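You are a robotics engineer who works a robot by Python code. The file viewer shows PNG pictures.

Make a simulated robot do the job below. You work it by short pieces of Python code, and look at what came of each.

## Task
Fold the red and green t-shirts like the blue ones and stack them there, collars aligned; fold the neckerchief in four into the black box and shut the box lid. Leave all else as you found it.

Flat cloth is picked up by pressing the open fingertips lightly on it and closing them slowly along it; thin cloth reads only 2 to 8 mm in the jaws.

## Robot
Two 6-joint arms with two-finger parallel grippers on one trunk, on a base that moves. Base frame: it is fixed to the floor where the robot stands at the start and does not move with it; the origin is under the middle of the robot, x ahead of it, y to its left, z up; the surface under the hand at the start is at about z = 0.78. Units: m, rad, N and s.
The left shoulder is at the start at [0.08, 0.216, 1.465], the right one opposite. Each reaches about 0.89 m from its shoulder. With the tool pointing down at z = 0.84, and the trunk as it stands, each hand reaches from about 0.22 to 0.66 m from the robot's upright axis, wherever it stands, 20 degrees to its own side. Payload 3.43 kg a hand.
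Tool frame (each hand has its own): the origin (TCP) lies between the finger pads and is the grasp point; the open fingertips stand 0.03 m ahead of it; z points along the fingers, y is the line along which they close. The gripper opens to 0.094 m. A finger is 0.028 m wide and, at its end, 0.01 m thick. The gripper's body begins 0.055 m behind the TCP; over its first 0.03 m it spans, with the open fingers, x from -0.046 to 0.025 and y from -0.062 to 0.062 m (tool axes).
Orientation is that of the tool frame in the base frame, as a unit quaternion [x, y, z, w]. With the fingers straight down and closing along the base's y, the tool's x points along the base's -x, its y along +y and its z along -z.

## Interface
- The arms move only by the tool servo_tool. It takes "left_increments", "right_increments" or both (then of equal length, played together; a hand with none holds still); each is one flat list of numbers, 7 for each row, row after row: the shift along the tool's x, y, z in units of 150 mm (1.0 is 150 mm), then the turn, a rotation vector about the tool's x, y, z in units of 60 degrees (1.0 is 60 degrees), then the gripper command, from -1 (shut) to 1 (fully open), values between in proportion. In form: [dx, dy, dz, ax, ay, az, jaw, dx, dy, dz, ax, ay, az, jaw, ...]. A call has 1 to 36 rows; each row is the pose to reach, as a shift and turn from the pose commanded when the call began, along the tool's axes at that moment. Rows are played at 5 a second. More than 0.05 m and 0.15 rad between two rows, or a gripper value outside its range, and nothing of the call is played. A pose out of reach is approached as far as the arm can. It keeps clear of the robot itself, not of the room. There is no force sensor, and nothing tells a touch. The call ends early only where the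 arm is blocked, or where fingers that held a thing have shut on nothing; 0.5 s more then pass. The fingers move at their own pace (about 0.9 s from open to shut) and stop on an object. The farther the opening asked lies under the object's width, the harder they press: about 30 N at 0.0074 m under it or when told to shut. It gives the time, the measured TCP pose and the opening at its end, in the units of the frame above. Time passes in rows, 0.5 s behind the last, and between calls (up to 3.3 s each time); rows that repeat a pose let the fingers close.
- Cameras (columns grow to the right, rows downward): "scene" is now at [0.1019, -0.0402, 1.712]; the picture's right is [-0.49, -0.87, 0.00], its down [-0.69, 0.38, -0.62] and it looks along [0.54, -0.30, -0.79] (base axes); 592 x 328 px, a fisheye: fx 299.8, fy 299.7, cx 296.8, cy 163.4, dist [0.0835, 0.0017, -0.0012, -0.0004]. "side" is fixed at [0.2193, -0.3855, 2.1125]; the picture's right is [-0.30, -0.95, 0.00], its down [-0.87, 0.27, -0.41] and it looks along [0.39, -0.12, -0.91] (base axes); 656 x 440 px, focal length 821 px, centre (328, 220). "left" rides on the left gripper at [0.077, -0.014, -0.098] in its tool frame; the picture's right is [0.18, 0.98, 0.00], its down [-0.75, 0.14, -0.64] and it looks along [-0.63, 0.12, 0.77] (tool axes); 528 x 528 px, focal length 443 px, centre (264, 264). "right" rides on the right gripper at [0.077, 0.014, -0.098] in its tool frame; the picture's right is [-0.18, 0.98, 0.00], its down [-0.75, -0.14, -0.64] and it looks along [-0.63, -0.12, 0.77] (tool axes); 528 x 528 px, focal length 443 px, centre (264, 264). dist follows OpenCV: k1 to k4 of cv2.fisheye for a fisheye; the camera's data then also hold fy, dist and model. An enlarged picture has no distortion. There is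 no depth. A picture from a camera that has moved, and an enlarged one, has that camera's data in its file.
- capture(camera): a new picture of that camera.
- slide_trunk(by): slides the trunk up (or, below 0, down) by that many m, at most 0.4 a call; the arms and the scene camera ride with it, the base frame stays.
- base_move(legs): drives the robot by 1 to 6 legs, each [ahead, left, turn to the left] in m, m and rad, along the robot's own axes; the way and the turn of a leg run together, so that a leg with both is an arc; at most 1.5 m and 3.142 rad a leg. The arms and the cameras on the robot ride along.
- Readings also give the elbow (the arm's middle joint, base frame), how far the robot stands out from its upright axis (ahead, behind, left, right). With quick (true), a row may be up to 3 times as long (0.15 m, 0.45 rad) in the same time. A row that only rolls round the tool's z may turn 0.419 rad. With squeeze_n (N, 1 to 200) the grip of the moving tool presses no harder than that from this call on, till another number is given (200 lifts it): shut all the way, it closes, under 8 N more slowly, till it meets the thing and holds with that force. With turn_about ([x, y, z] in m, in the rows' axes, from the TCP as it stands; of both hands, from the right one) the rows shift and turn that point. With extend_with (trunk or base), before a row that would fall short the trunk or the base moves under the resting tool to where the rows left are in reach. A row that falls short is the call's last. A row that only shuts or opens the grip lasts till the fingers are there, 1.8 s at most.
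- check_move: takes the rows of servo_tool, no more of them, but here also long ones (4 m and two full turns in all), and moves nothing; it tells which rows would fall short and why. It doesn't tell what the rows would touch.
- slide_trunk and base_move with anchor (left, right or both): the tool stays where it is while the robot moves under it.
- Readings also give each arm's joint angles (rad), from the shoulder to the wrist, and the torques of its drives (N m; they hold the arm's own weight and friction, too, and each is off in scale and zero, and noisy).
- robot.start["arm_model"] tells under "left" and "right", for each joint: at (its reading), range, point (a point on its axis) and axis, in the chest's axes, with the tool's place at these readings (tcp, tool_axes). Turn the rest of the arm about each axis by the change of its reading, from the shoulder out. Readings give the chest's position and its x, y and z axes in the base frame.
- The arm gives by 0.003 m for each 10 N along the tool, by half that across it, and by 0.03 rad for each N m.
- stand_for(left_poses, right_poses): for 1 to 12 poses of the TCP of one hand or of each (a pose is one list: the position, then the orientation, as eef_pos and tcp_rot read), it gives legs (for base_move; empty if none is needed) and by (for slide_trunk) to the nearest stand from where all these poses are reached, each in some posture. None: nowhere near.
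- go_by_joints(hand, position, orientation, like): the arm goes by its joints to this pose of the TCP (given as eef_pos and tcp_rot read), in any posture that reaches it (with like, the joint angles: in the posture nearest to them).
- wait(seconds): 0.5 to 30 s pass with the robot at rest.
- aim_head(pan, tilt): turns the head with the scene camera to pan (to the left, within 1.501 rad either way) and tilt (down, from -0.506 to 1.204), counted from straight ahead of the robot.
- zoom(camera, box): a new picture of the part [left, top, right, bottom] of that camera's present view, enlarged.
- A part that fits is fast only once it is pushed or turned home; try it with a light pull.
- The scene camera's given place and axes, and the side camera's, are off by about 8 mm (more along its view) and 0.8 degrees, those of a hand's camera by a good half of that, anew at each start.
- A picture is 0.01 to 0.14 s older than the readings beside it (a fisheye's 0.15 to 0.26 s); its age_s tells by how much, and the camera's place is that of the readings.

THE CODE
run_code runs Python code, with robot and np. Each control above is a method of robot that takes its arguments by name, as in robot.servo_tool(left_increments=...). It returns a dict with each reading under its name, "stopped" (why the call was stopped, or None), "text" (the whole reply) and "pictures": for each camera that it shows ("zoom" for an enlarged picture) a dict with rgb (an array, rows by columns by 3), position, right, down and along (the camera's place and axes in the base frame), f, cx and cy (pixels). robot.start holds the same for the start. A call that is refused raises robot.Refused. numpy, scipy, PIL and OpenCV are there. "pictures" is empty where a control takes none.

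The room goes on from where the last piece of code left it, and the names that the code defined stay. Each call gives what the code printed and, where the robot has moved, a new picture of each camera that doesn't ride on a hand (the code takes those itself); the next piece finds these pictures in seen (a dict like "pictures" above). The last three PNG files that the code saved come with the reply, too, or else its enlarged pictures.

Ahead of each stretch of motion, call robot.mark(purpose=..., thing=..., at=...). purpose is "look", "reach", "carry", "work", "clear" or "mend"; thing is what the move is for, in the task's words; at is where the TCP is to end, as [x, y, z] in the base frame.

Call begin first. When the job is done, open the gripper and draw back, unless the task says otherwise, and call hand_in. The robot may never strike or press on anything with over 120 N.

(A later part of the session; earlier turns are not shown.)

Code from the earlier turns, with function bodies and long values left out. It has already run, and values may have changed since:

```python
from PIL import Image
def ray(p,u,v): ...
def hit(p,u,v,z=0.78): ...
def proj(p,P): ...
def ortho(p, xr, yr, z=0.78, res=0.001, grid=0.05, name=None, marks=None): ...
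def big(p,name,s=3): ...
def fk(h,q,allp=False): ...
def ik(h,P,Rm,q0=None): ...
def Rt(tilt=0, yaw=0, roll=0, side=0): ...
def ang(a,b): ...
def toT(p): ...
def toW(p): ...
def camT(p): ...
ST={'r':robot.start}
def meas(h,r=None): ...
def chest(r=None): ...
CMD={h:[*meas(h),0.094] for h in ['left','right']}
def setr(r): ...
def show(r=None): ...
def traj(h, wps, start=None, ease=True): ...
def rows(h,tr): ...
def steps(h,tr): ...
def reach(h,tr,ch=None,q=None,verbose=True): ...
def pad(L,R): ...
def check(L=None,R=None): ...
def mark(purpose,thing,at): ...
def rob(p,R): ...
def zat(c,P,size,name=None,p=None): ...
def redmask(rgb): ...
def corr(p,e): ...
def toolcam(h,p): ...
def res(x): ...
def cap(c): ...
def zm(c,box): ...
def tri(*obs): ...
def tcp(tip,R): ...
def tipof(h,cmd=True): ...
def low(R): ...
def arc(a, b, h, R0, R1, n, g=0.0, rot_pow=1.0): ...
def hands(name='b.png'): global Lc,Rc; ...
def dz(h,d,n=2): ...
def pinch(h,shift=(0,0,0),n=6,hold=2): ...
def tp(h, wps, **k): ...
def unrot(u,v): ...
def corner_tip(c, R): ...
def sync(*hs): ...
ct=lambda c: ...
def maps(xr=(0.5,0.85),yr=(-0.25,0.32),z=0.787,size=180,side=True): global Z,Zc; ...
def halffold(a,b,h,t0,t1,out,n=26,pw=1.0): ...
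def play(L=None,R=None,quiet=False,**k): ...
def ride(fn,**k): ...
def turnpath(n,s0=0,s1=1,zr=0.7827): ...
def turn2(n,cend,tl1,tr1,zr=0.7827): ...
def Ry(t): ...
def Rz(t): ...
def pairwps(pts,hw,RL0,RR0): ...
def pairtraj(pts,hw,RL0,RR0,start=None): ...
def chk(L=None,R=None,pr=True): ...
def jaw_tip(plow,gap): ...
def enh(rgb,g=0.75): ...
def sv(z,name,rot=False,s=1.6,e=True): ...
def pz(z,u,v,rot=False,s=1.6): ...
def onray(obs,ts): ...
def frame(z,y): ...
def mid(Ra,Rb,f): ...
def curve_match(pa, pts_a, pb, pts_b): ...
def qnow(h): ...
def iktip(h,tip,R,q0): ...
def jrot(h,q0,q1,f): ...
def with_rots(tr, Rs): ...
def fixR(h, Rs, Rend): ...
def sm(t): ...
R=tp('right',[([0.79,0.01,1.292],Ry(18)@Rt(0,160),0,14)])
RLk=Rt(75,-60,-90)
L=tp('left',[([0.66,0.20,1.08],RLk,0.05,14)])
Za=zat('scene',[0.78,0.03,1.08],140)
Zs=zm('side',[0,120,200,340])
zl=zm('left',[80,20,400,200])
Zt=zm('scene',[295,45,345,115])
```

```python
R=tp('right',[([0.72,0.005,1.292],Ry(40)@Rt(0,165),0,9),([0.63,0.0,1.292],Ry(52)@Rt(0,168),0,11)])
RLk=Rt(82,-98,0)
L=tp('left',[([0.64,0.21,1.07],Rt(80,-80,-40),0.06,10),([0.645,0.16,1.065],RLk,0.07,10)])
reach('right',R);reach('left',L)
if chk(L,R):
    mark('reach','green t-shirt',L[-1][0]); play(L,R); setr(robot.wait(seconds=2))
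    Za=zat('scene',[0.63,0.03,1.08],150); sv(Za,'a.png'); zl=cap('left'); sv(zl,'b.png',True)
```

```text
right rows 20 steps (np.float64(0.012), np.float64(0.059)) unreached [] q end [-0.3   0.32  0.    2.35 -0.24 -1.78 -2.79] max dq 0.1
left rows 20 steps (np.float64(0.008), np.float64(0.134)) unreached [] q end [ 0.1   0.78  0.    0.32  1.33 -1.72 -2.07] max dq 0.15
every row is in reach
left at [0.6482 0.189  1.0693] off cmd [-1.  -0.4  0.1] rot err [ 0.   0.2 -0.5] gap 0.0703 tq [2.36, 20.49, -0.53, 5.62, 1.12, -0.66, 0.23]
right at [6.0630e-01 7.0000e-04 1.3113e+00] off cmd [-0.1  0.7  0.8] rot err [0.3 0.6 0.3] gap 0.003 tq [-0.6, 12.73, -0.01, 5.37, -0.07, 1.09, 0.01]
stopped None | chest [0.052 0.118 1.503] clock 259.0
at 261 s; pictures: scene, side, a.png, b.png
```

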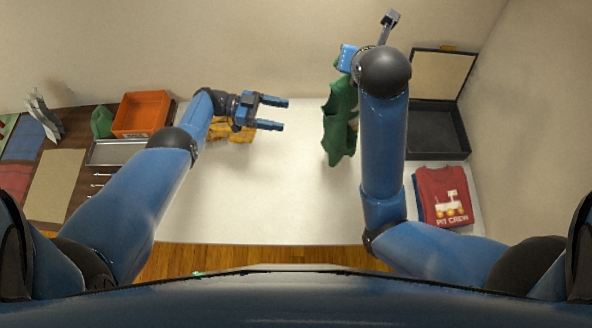

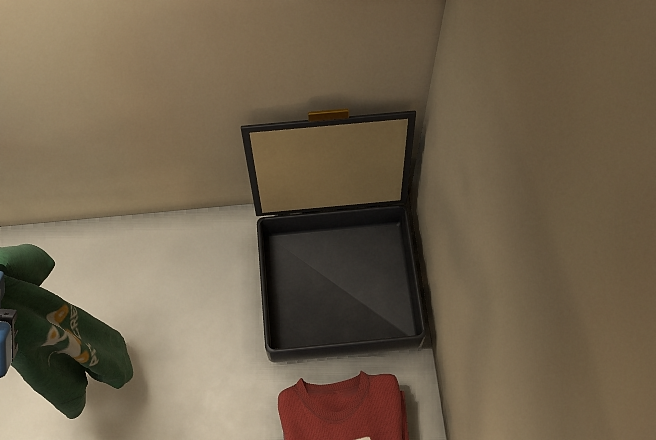

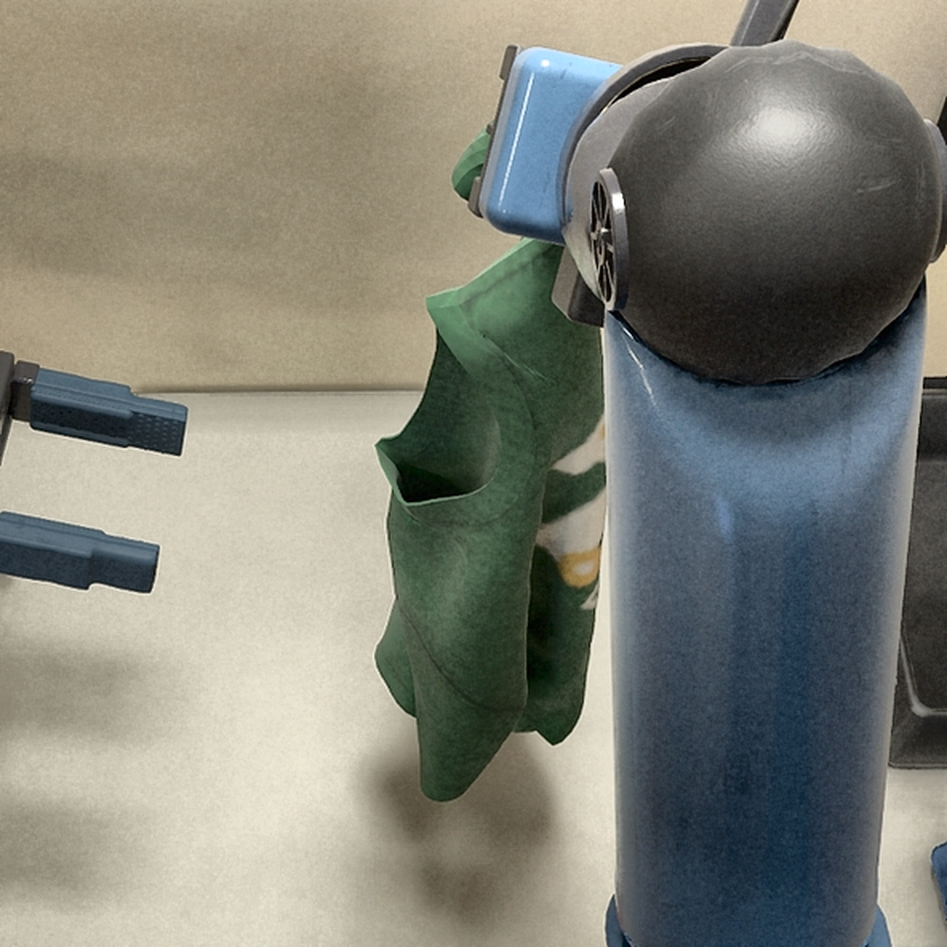

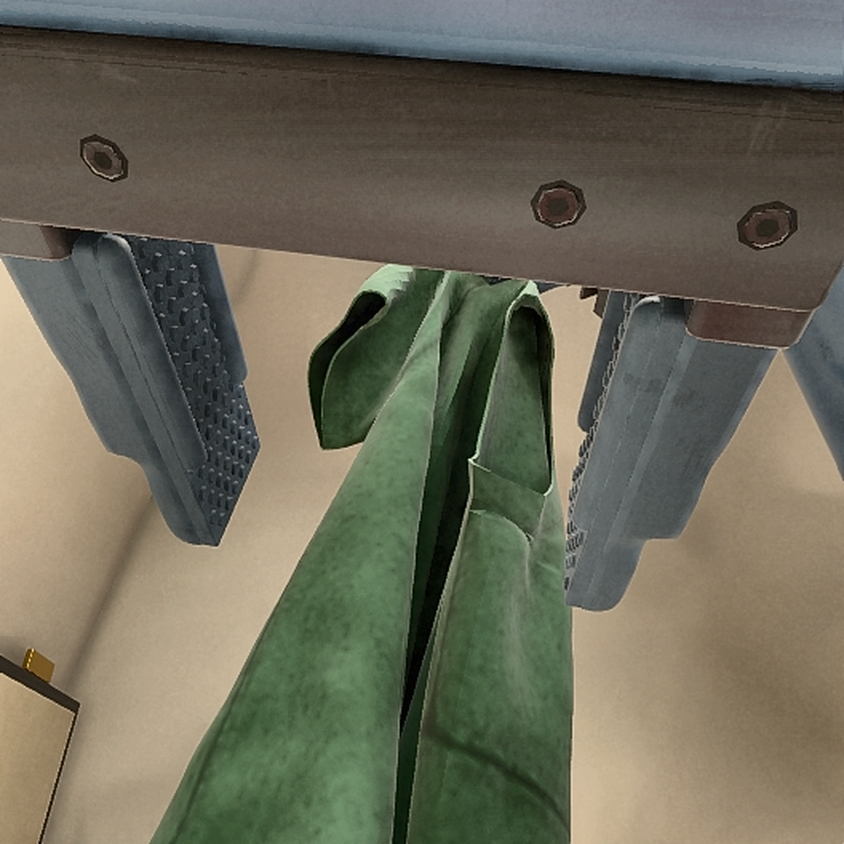

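```python
show()
```

```text
left at [0.6482 0.1889 1.0691] off cmd [-1.  -0.5 -0.1] rot err [ 0.1  0.1 -0.4] gap 0.0703 tq [2.73, 20.62, 0.02, 5.69, 1.23, -0.78, 0.19]
right at [6.0640e-01 6.0000e-04 1.3113e+00] off cmd [0.  0.5 0.8] rot err [0.3 0.6 0.3] gap 0.003 tq [-0.52, 12.41, -0.08, 5.57, -0.07, 1.07, 0.0]
stopped None | chest [0.052 0.117 1.503] clock 261.1
at 261 s; pictures: none, as the robot has not moved
```

```python
Za=zat('scene',[0.62,0.04,1.08],130); sv(Za,'a.png')
zl=cap('left'); sv(zl,'b.png',True)
S=cap('scene'); Image.fromarray(S['rgb']).resize((1184,656),Image.LANCZOS).save('c.png')
print(Za['rgb'].shape, zl['rgb'].shape)
```

```text
(592, 592, 3) (528, 528, 3)
at 261 s; pictures: a.png, b.png, c.png
```

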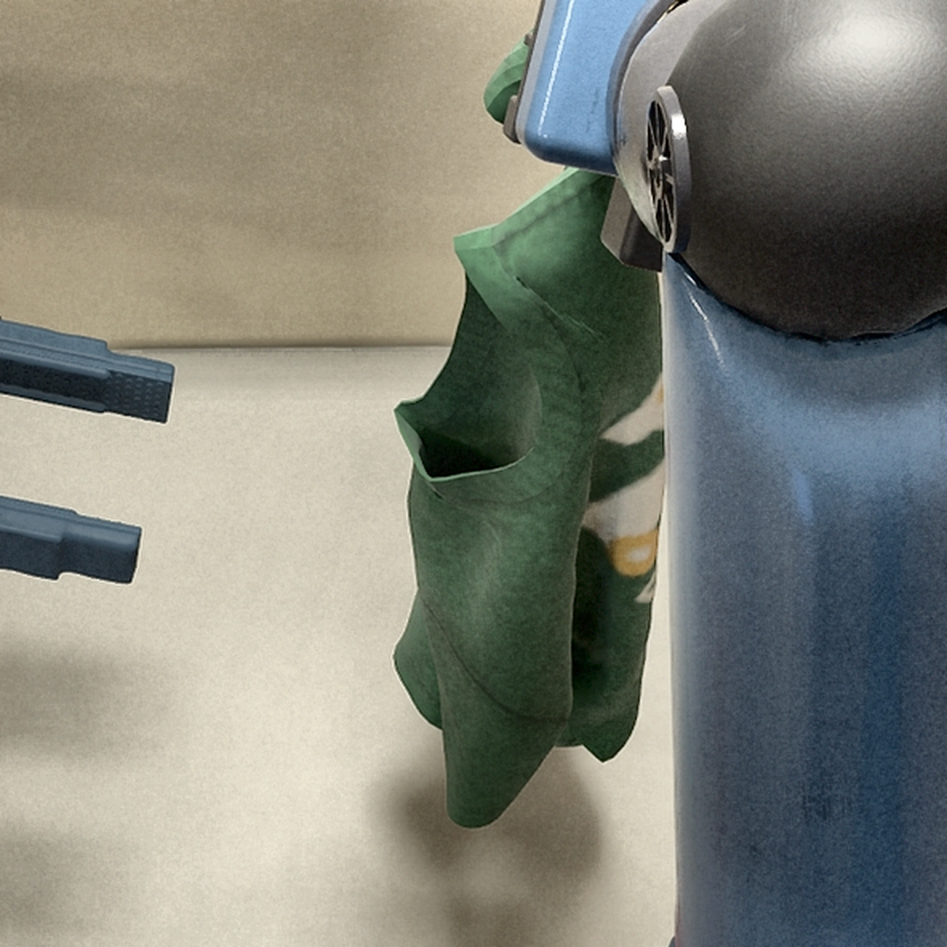

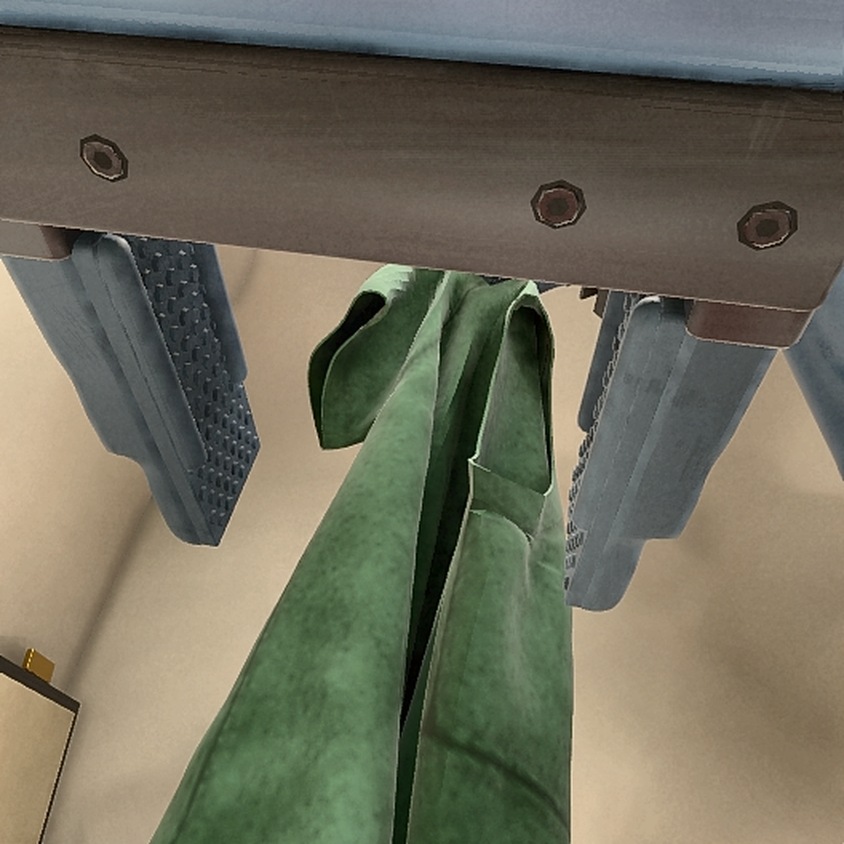

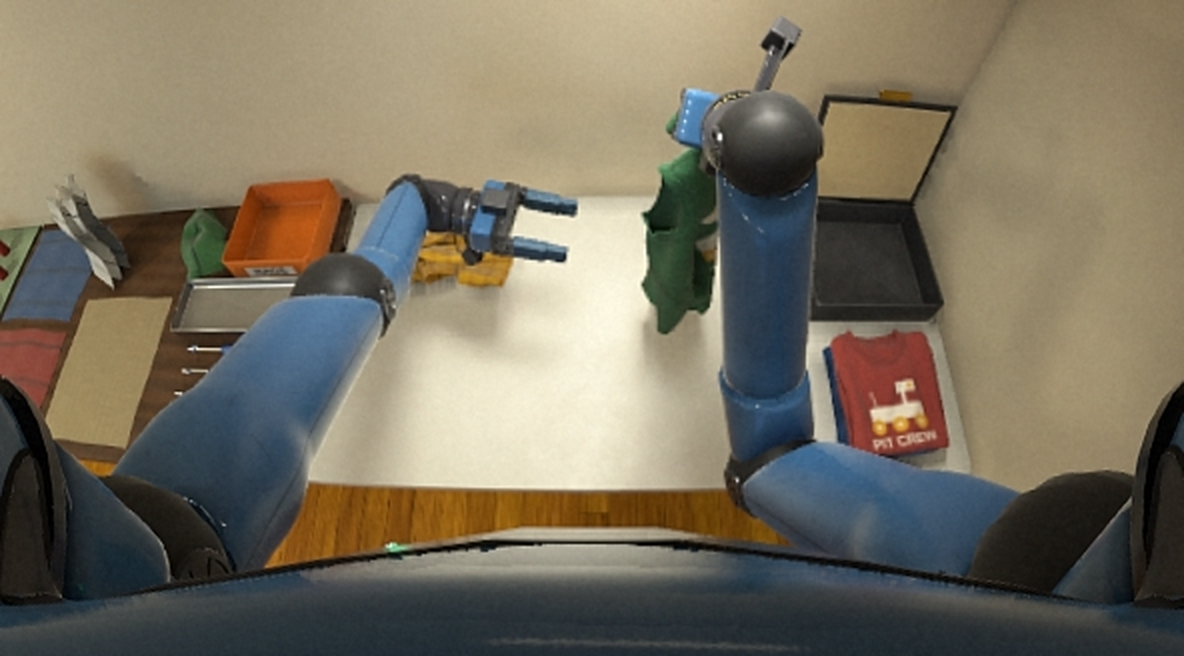

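```python
print('collar2',tri(pz(Za,396,408),pz(zl,472,460,True)))
print('band low',tri(pz(Za,410,462),pz(zl,470,512,True)))
print('arm2',tri(pz(Za,422,597),pz(zl,429,735,True)))
print('front band',tri(pz(Za,430,478),pz(zl,547,495,True)))
print('collar1',tri(pz(Za,456,238),pz(zl,528,283,True)))
print(tipof('left'),CMD['left'][1].round(2), zl['position'])
z2=zm('left',[160,0,400,240]); sv(z2,'a.png',True)
Zs=zat('side',[0.62,0.06,1.05],240); sv(Zs,'b.png')
rr=cap('right'); sv(rr,'c.png',True)
```

```text
collar2 (array([0.6209, 0.0696, 1.1348]), [0.2, 0.2])
band low (array([0.6155, 0.0638, 1.1144]), [2.9, 2.9])
arm2 (array([0.6116, 0.0531, 1.0363]), [7.4, 7.4])
front band (array([0.5894, 0.0582, 1.1338]), [0.9, 0.9])
collar1 (array([0.6074, 0.0577, 1.2396]), [0.7, 0.7])
[0.645 0.16  1.065] [[ 0.02  0.99 -0.14]
 [ 0.14 -0.14 -0.98]
 [-0.99 -0.   -0.14]] [0.64391732 0.3014035  1.00489784]
at 261 s; pictures: a.png, b.png, c.png
```

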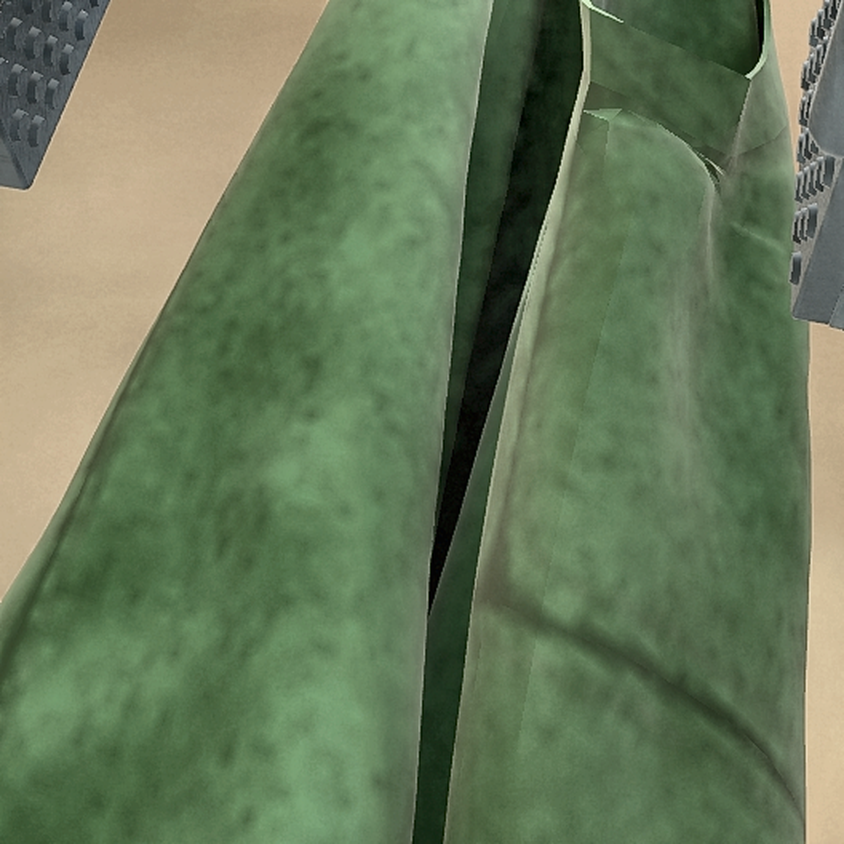

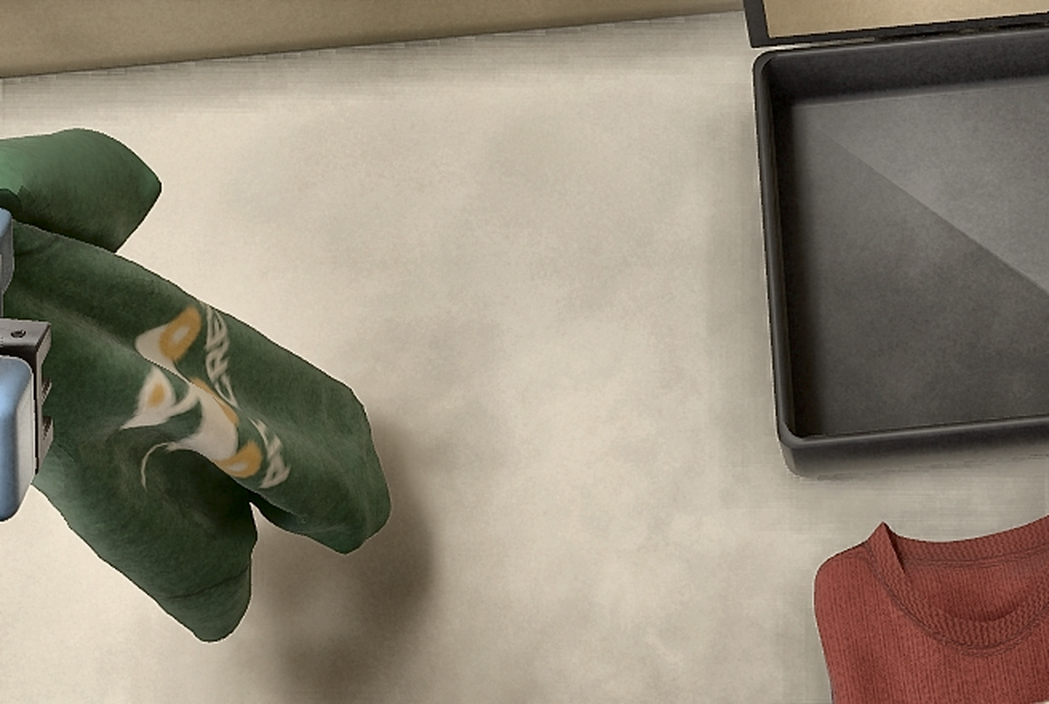

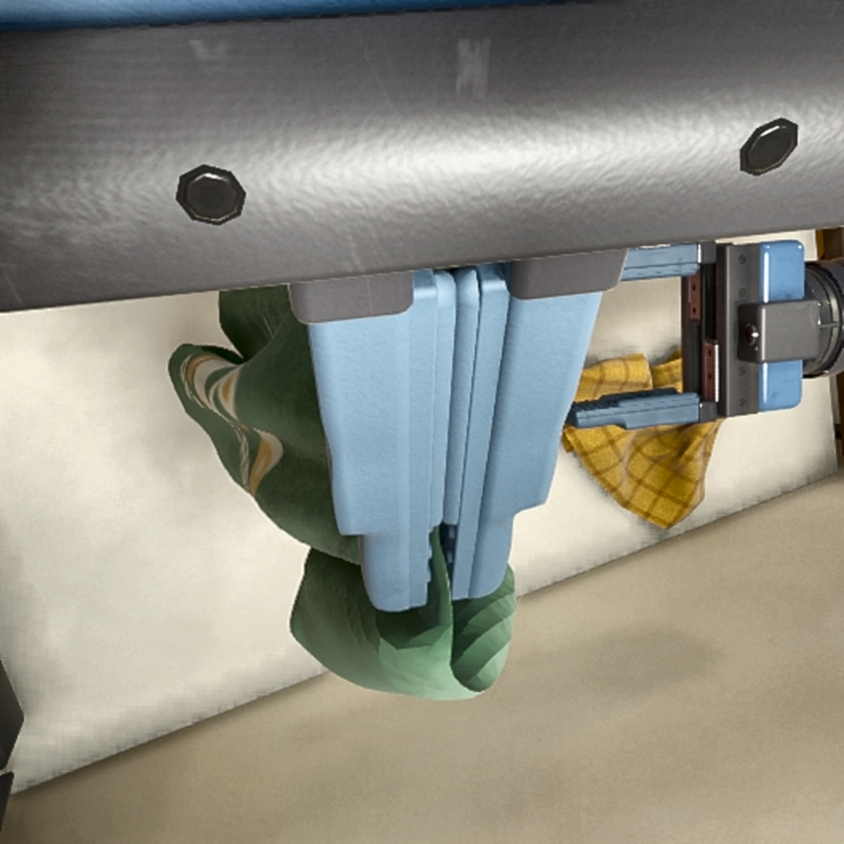

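```python
C2=np.array([0.6209,0.0696,1.1348])
def on_ray_dist(obs,P0,d):
    p,u,v=obs; r=ray(p,u,v); o=np.array(p['position']); b=r@(o-P0); c=(o-P0)@(o-P0)-d*d
    D=b*b-c
    return [o+r*(-b+s*np.sqrt(max(D,0))) for s in (-1,1)],D
print(on_ray_dist(pz(zl,425,735,True),C2,0.0995))
def on_v(obs,v):
    p,u,w=obs; r=ray(p,u,w); o=np.array(p['position']); return (o+r*(v-o[1])/r[1]).round(4)
for nm,pts in [('edge',[(470,462),(468,512),(452,580),(436,660),(424,735),(412,840)]),('rim',[(430,460),(421,520),(413,580),(407,660),(400,735),(392,840)])]:
    for v in (0.06,0.04): print(nm,v,[list(on_v(pz(zl,a,b,True),v)[[0,2]]) for a,b in pts])
A=np.array([(422,597),(440,625),(470,665),(500,697),(530,715),(568,721)],float)
B=np.array([(429,735),(460,742),(490,760),(520,779),(550,803),(570,822)],float)
Bi=np.c_[np.interp(np.linspace(0,5,101),range(6),B[:,0]),np.interp(np.linspace(0,5,101),range(6),B[:,1])]
for a in A:
    res=[tri(pz(Za,*a),pz(zl,*b,True)) for b in Bi]; k=int(np.argmin([r[1][0] for r in res])); print(a,Bi[k],res[k])
```

```text
([array([0.62194566, 0.08160716, 1.03603267]), array([0.61687936, 0.03092579, 1.04321185])], np.float64(0.00066145228693925))
edge 0.06 [[np.float64(0.6205), np.float64(1.139)], [np.float64(0.618), np.float64(1.1179)], [np.float64(0.6196), np.float64(1.0908)], [np.float64(0.6204), np.float64(1.0625)], [np.float64(0.6201), np.float64(1.039)], [np.float64(0.6183), np.float64(1.0102)]]
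edge 0.04 [[np.float64(0.6186), np.float64(1.1501)], [np.float64(0.6159), np.float64(1.1273)], [np.float64(0.6176), np.float64(1.0979)], [np.float64(0.6185), np.float64(1.0673)], [np.float64(0.6181), np.float64(1.0419)], [np.float64(0.6162), np.float64(1.0107)]]
rim 0.06 [[np.float64(0.6359), np.float64(1.136)], [np.float64(0.6347), np.float64(1.1106)], [np.float64(0.6332), np.float64(1.0876)], [np.float64(0.6299), np.float64(1.0604)], [np.float64(0.6276), np.float64(1.0375)], [np.float64(0.6241), np.float64(1.0091)]]
rim 0.04 [[np.float64(0.6353), np.float64(1.1468)], [np.float64(0.6339), np.float64(1.1194)], [np.float64(0.6323), np.float64(1.0945)], [np.float64(0.6287), np.float64(1.065)], [np.float64(0.6262), np.float64(1.0402)], [np.float64(0.6225), np.float64(1.0095)]]
[422. 597.] [476.5 751.9] (array([0.6017, 0.0538, 1.0383]), [0.1, 0.1])
[440. 625.] [506.5  770.45] (array([0.5899, 0.0468, 1.0358]), [0.0, 0.0])
[470. 665.] [544.  798.2] (array([0.5737, 0.0351, 1.0313]), [0.1, 0.1])
[500. 697.] [568.  820.1] (array([0.5613, 0.0233, 1.0273]), [0.1, 0.1])
[530. 715.] [570. 822.] (array([0.5553, 0.0113, 1.0269]), [1.7, 1.7])
[568. 721.] [570. 822.] (array([ 0.5513, -0.0033,  1.0283]), [1.3, 1.3])
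at 261 s; pictures: none, as the robot has not moved
```

```python
E=np.array([0.620,0.061,1.048])
for yaw in (-98,-104,-110,-116):
    Rg=Rt(82,yaw,0); y=Rg[:,1]; z=Rg[:,2]; g=0.034
    tipg=E+y*(0.0015-g/2)+z*0.02
    pre=tipg-z*0.045+[0,0,0.025]; mid_=tipg-z*0.008+[0,0,0.022]
    L=tp('left',[(pre,Rg,g,5),(mid_,Rg,g,4),(tipg,Rg,g,3)])
    print(yaw,tipg.round(4),pre.round(3)); chk(L)
```

```text
-98 [0.6019 0.0435 1.0452] [0.608 0.088 1.076]
every row is in reach
-104 [0.6002 0.0455 1.0452] [0.611 0.089 1.076]
every row is in reach
-110 [0.5987 0.0477 1.0452] [0.614 0.09  1.076]
left hand would fall short: row 3, 4, 5, 10, 11, 12 (row 3: the arm is stretched; short by 0.019 m and 0.07 rad; the last pose is in reach with the trunk moved by -0.15 m; with extend_with the robot looks for a place from which the rows are in reach)
-116 [0.5974 0.05   1.0452] [0.617 0.09  1.076]
left hand would fall short: row 2, 3, 4, 5, 6, 7, 8, 9, 10, 11, 12 (row 2: the arm is stretched; short by 0.015 m and 0.087 rad; the last pose is in reach with the trunk moved by -0.15 m; with extend_with the robot looks for a place from which the rows are in reach)
at 261 s; pictures: scene, side
```

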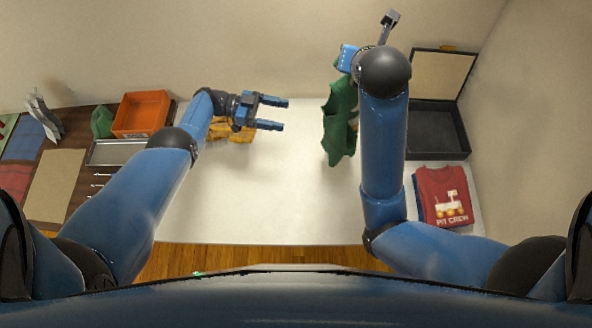

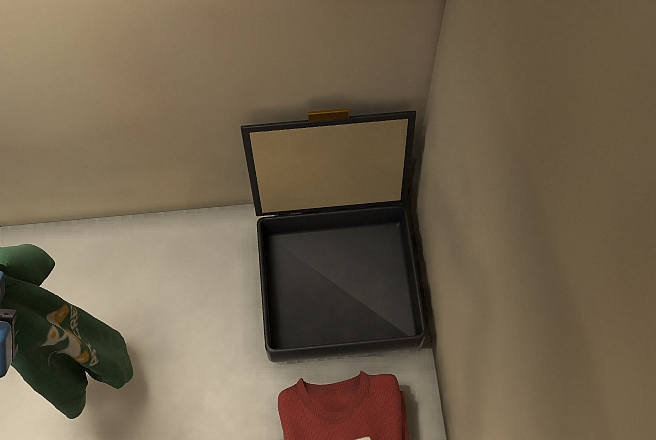

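```python
Rg=Rt(82,-104,0); y=Rg[:,1]; z=Rg[:,2]; g=0.034
tipg=E+y*(0.0015-g/2)+z*0.02
pre=tipg-z*0.045+[0,0,0.022]; mid_=tipg-z*0.008+[0,0,0.02]
L=tp('left',[(pre,Rg,g,4),(mid_,Rg,g,4),(tipg,Rg,g,3)])
mark('reach','green t-shirt, second shoulder',tcp(tipg,Rg))
play(L)
Za=zat('scene',[0.62,0.04,1.06],100); sv(Za,'a.png')
zl=cap('left'); sv(zl,'b.png',True)
```

```text
left at [0.6046 0.074  1.0494] off cmd [-2.7 -0.3  0. ] rot err [ 0.   0.2 -0.7] gap 0.0335 tq [2.18, 19.72, 0.09, 5.7, 1.17, -0.62, 0.25]
right at [6.063e-01 5.000e-04 1.311e+00] off cmd [-0.   0.5  0.5] rot err [0.3 0.6 0.3] gap 0.003 tq [-0.63, 12.47, -0.08, 5.7, -0.07, 1.09, -0.02]
stopped None | chest [0.052 0.118 1.503] clock 264.1
at 264 s; pictures: scene, side, a.png, b.png
```

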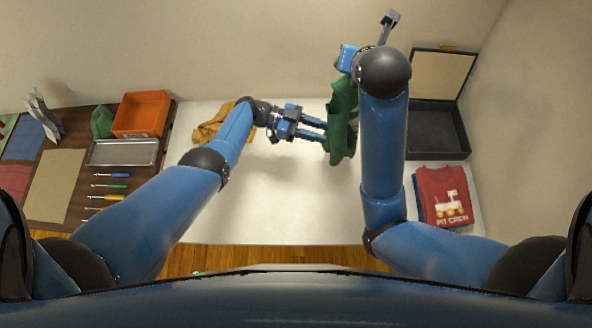

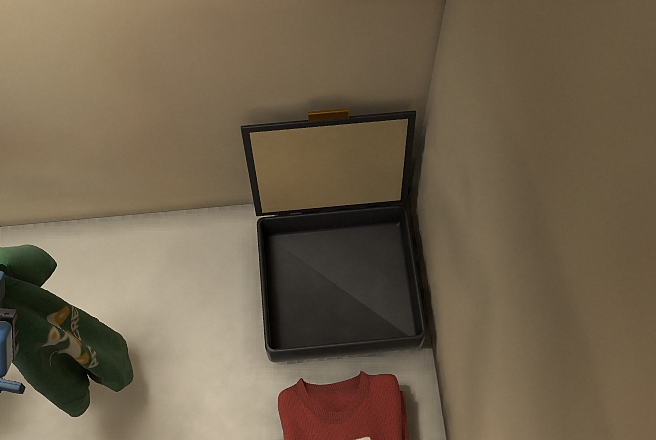

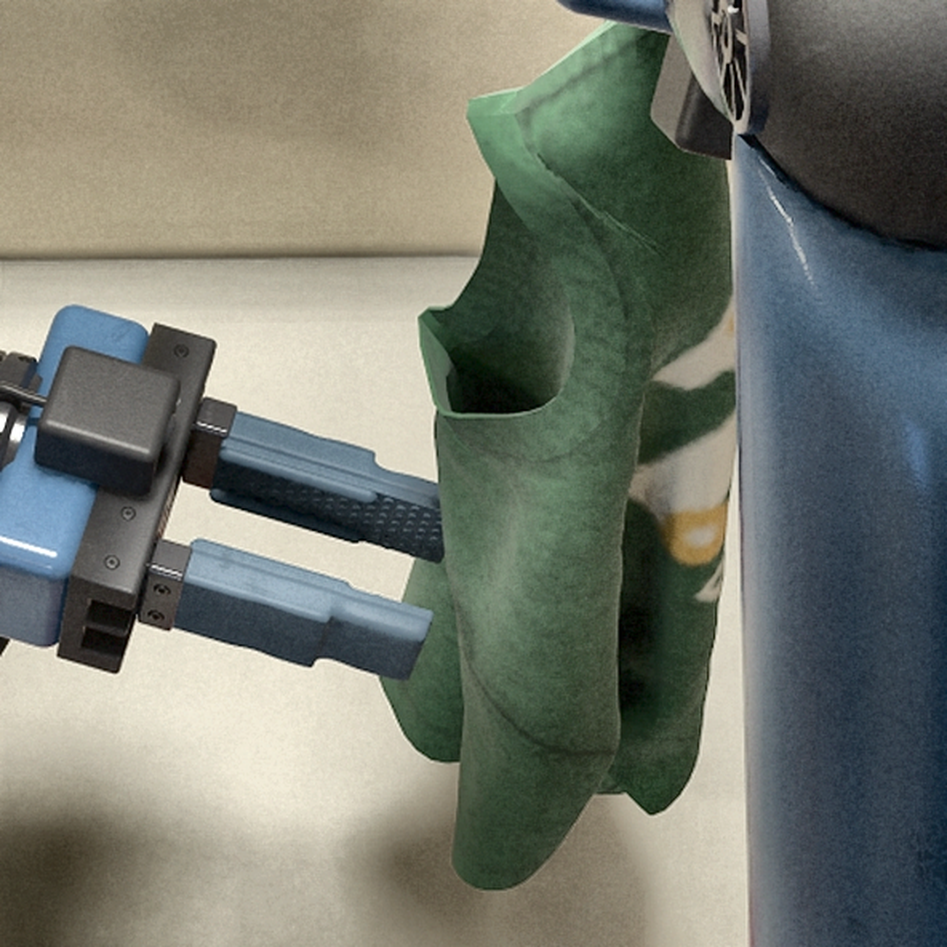

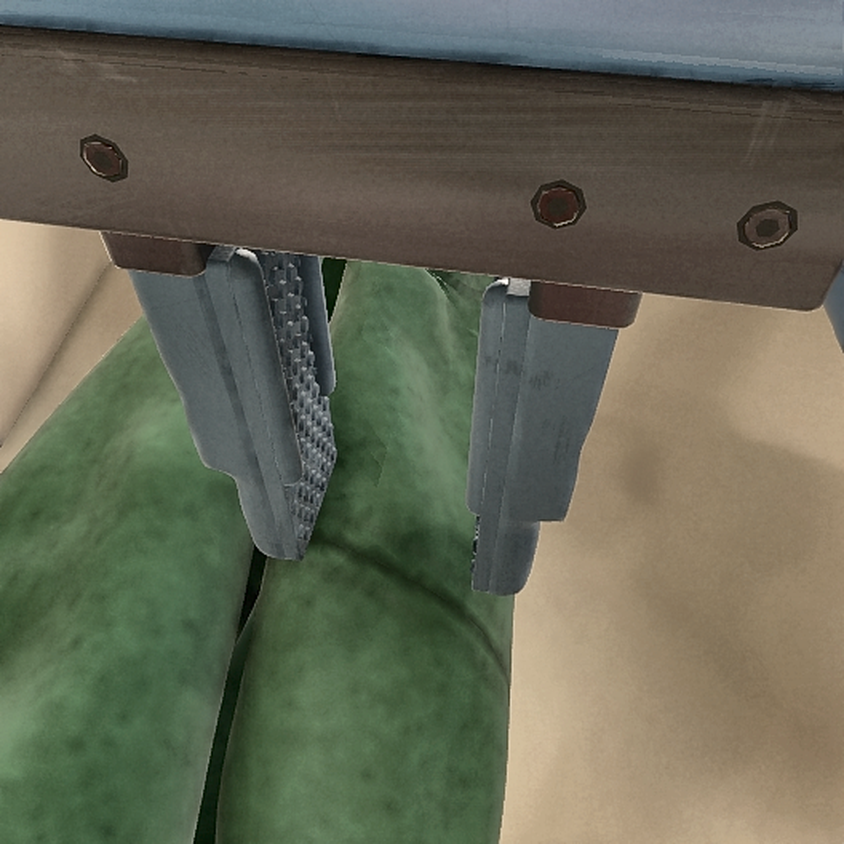

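```python
z2=zm('left',[270,90,450,270]); sv(z2,'a.png',True)
for a,b in [(268,565),(262,590),(235,650),(222,750),(253,550),(236,620),(212,720),(348,262),(325,262)]:
    p=on_v(pz(zl,a,b,True),0.045); print(a,b,p)
p,R=meas('left'); print(p+0.03*R[:,2]+R[:,1]*0.017)
```

```text
268 565 [0.6205 0.045  1.0296]
262 590 [0.6201 0.045  1.0244]
235 650 [0.6215 0.045  1.0123]
222 750 [0.6183 0.045  0.9955]
253 550 [0.6242 0.045  1.0318]
236 620 [0.6231 0.045  1.0177]
212 720 [0.6216 0.045  0.9998]
348 262 [0.6245 0.045  1.1127]
325 262 [0.63   0.045  1.1104]
[0.61351461 0.04099045 1.04517914]
at 264 s; pictures: a.png
```

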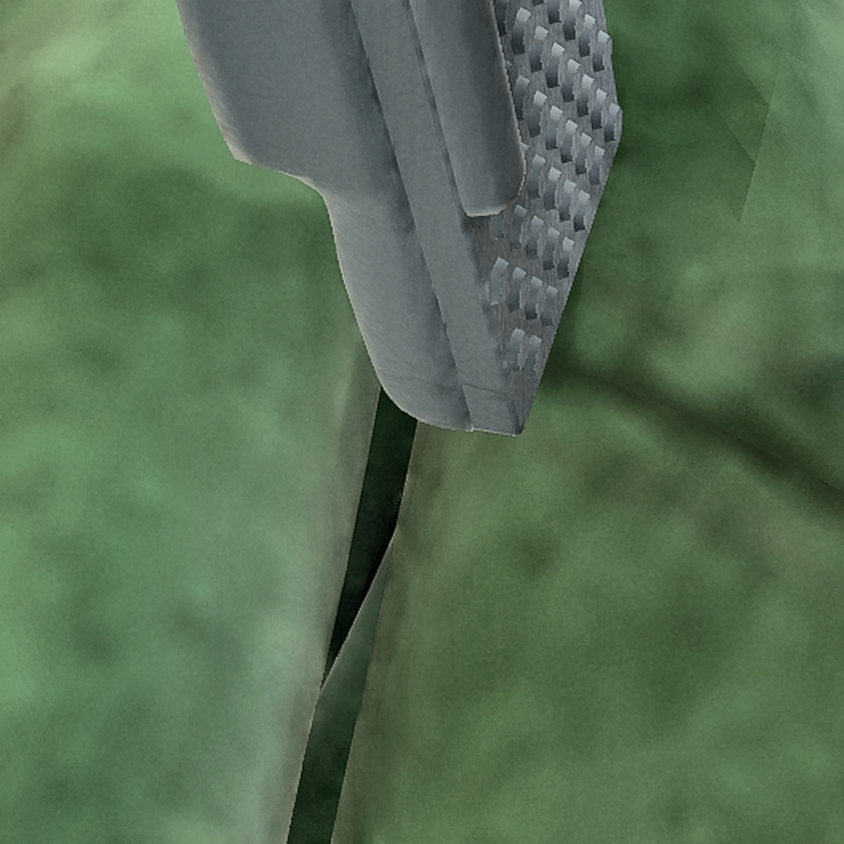

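```python
t0=tipof('left')
tipg=t0+y*0.0115+z*0.002
L=tp('left',[(t0-z*0.022+y*0.002,Rg,g,3),(t0-z*0.022+y*0.0125,Rg,g,2),(tipg,Rg,g,4)])
mark('reach','green t-shirt, second shoulder',tcp(tipg,Rg))
play(L)
Za=zat('scene',[0.62,0.04,1.06],100); sv(Za,'a.png')
zl=cap('left'); sv(zl,'b.png',True)
```

```text
left at [0.6166 0.0937 1.0531] off cmd [-1.5 24.   4. ] rot err [ 0.1  0.2 -0.6] gap 0.0335 tq [2.25, 19.85, -0.17, 5.78, 1.13, -0.75, 0.27]
right at [6.0680e-01 2.0000e-04 1.3107e+00] off cmd [0.4 0.2 0.2] rot err [0.3 0.6 0.3] gap 0.003 tq [-0.56, 12.68, 0.01, 5.74, -0.06, 1.05, 0.01]
stopped None | chest [0.052 0.117 1.503] clock 265.9
at 266 s; pictures: scene, side, a.png, b.png
```

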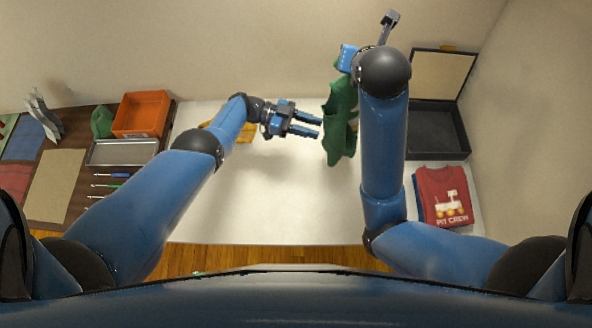

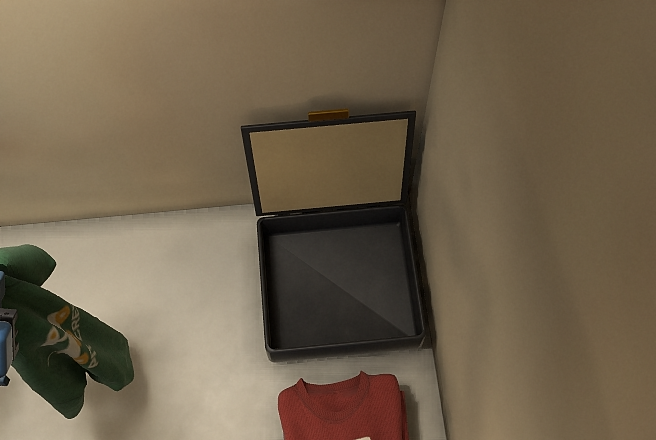

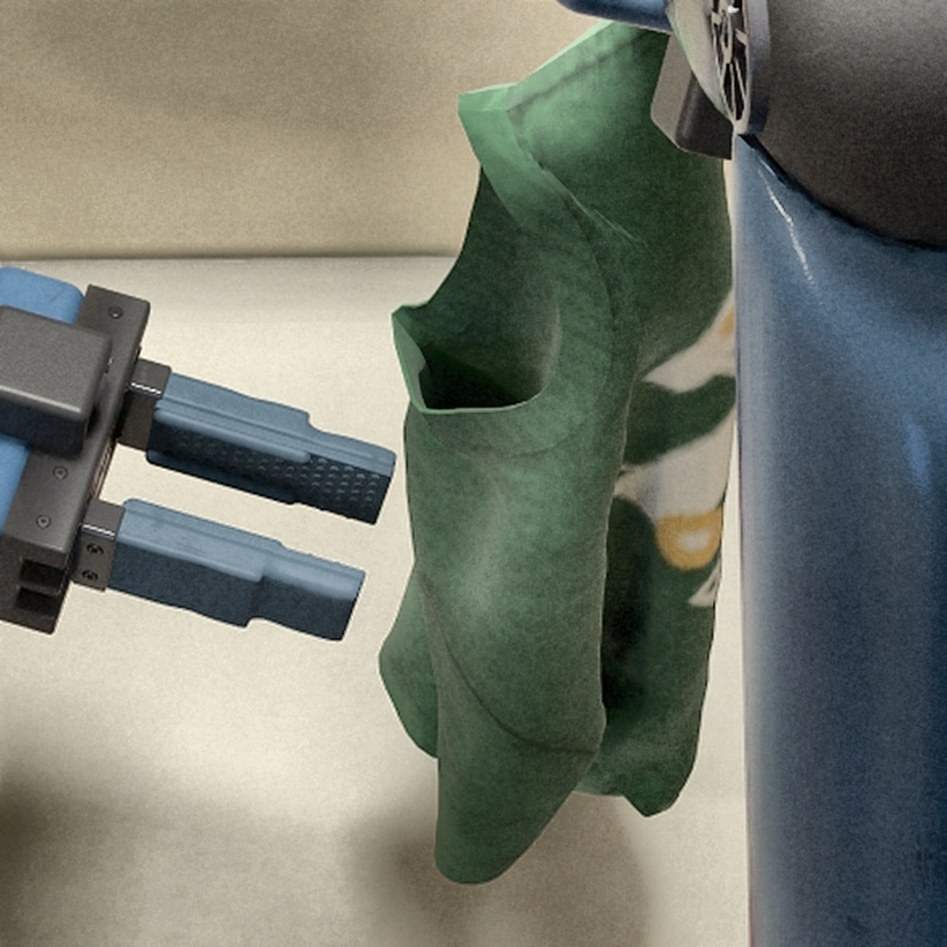

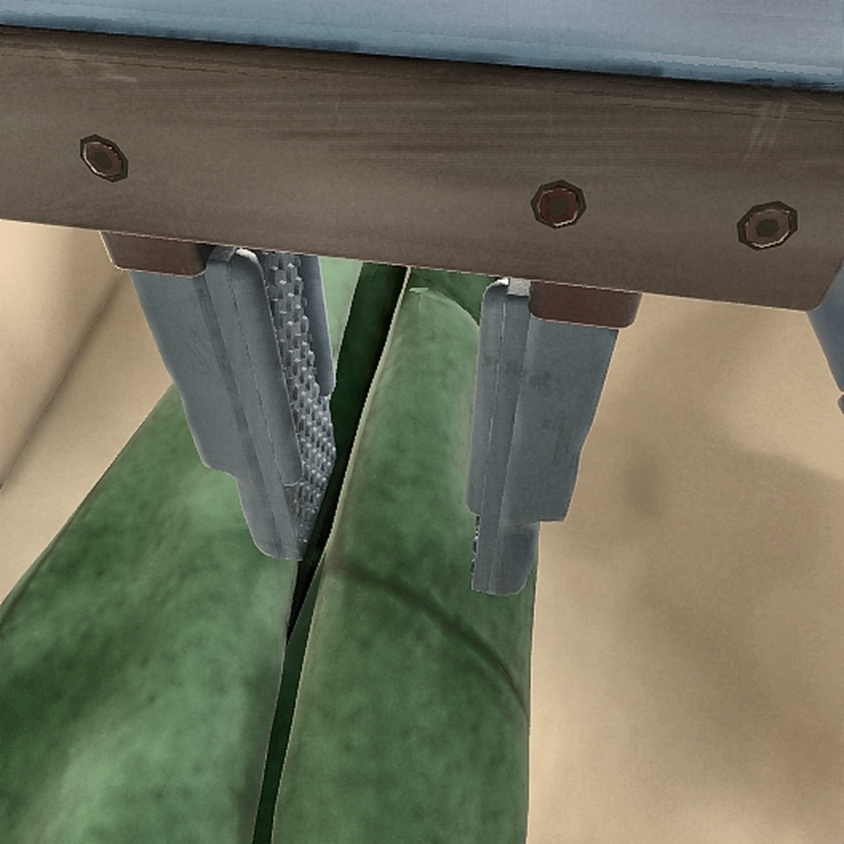

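```python
print(ST['r']['text'][:400]); sync()
print(tipof('left'))
p,R=meas('left'); print('pad',p+0.03*R[:,2]+R[:,1]*0.017)
print('edge',on_v(pz(zl,325,560,True),0.06),on_v(pz(zl,345,480,True),0.06),'rim',on_v(pz(zl,297,560,True),0.045))
Rg=Rt(82,-101,0); y=Rg[:,1]; z=Rg[:,2]
padt=np.array([0.6235,0.038,1.046]); tipg=padt-y*0.017
L=tp('left',[(tipg,Rg,g,5)]); chk(L)
```

```text
clock: 265.9
left_eef_pos: [0.6227, -0.0344, 1.0531]
left_tcp_rot: [0.641, 0.399, -0.558, 0.344]
left_finger_gap: 0.0335
left_joint angles: [-0.086, 0.77, 0.0, 0.291, 1.361, -1.653, -2.096]
left_joint torques: [2.25, 19.85, -0.17, 5.78, 1.13, -0.75, 0.27]
left_elbow: [0.464, 0.221, 1.269]
left hand out of reach, approached as far as the arm can: row 5 (row 5: the arm is stretched; short by 0.007 m
[0.60938566 0.06487127 1.04892525]
pad [0.62551218 0.06067265 1.04881491]
edge [0.6213 0.06   1.0389] [0.6217 0.06   1.0582] rim [0.6272 0.045  1.0423]
every row is in reach
at 266 s; pictures: scene, side
```

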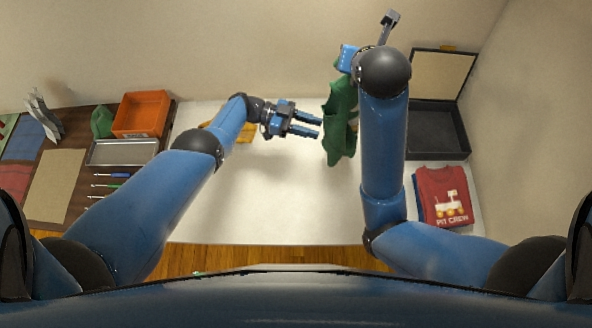

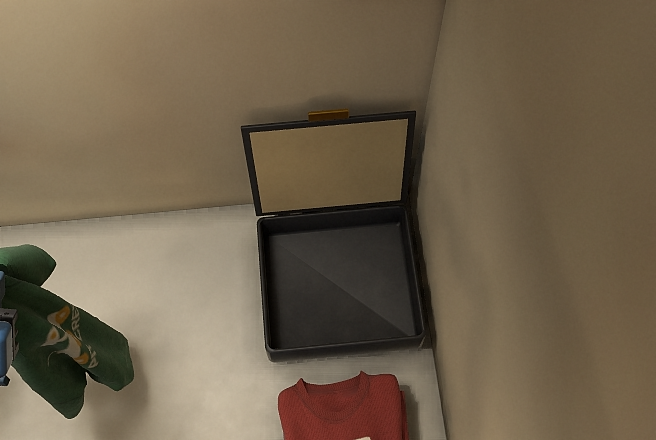

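```python
padt=np.array([0.6265,0.038,1.046]); tipg=padt-y*0.017
L=tp('left',[(tipg,Rg,g,5)])
if chk(L):
    mark('reach','green t-shirt, second shoulder',tcp(tipg,Rg)); play(L)
Za=zat('scene',[0.62,0.04,1.06],100); sv(Za,'a.png')
zl=cap('left'); sv(zl,'b.png',True)
```

```text
every row is in reach
left at [0.6156 0.0701 1.0511] off cmd [ 0.1 -0.3  0.9] rot err [ 0.3  0.2 -0.6] gap 0.0335 tq [2.78, 19.69, -0.13, 5.44, 1.36, -0.62, 0.22]
right at [6.0660e-01 4.0000e-04 1.3109e+00] off cmd [-0.1  0.2  0.2] rot err [0.3 0.6 0.3] gap 0.003 tq [-0.73, 12.28, -0.2, 5.72, -0.08, 1.07, 0.03]
stopped None | chest [0.052 0.117 1.503] clock 267.9
at 268 s; pictures: scene, side, a.png, b.png
```

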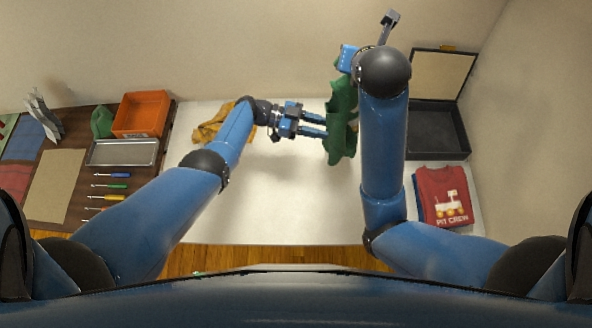

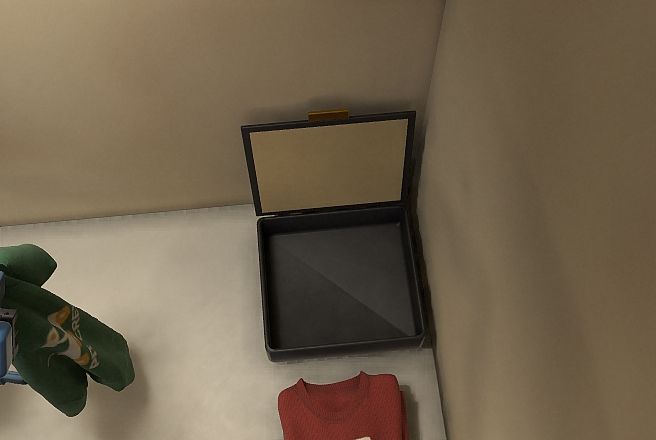

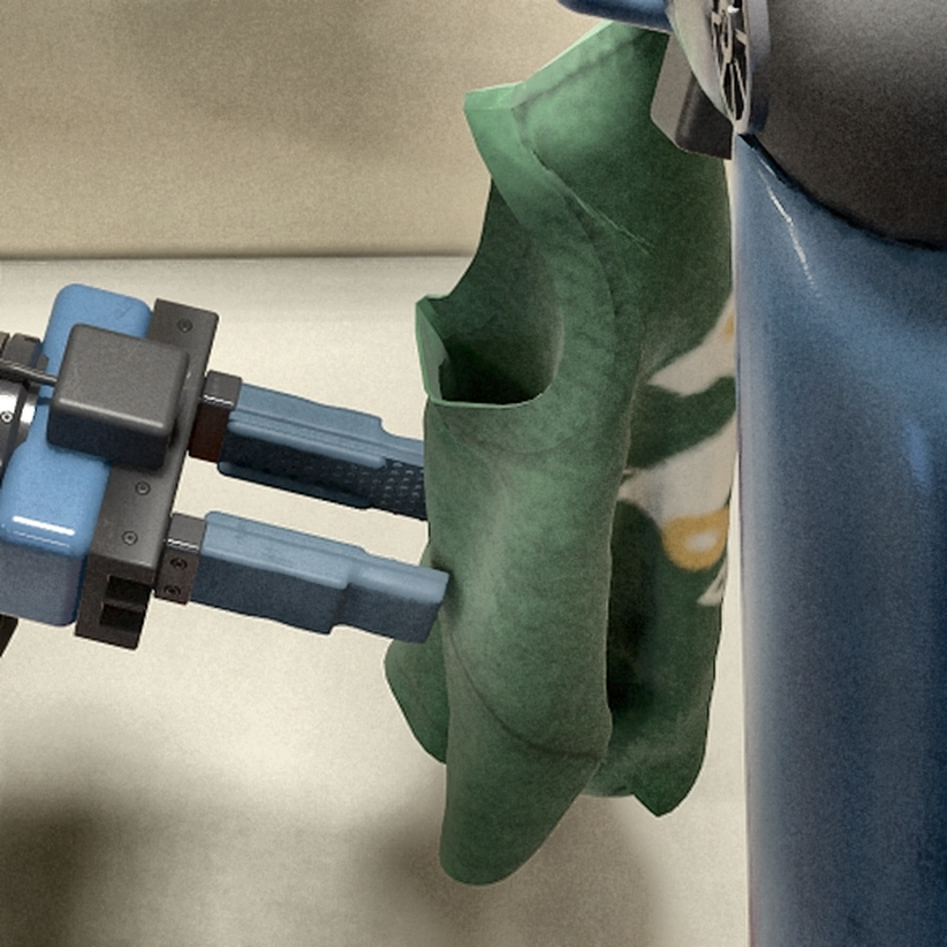

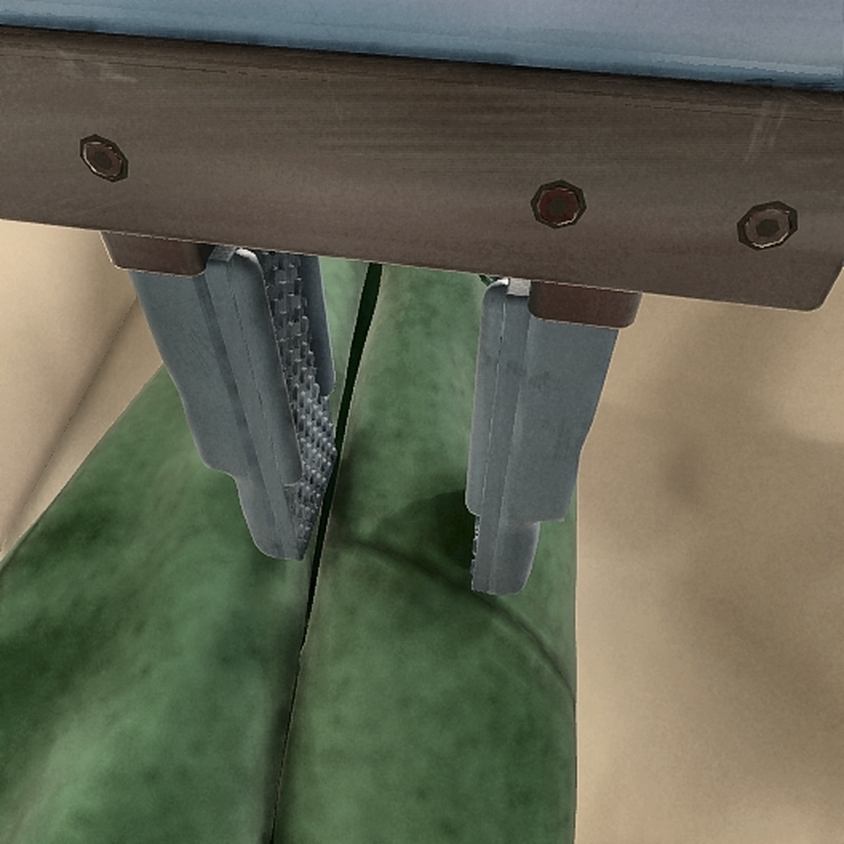

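```python
t0=tipof('left')
L=tp('left',[(t0-y*0.005+z*0.004,Rg,0.024,2),(t0-y*0.007+z*0.008,Rg,0.0,5),(None,None,0,2)])
mark('reach','green t-shirt, second shoulder',L[-1][0]); play(L)
Za=zat('scene',[0.62,0.04,1.06],100); sv(Za,'a.png')
zl=cap('left'); sv(zl,'b.png',True)
```

```text
left at [0.6071 0.0648 1.0491] off cmd [-0.   0.9  0. ] rot err [-0.1  0.4 -0.7] gap 0.0025 tq [2.81, 19.05, 0.15, 6.25, 1.26, -0.54, 0.32]
right at [6.0660e-01 4.0000e-04 1.3108e+00] off cmd [-0.1  0.2  0.1] rot err [0.3 0.6 0.3] gap 0.003 tq [-0.53, 12.38, -0.08, 5.66, -0.06, 1.07, 0.01]
stopped None | chest [0.052 0.117 1.503] clock 271.9
at 272 s; pictures: scene, side, a.png, b.png
```

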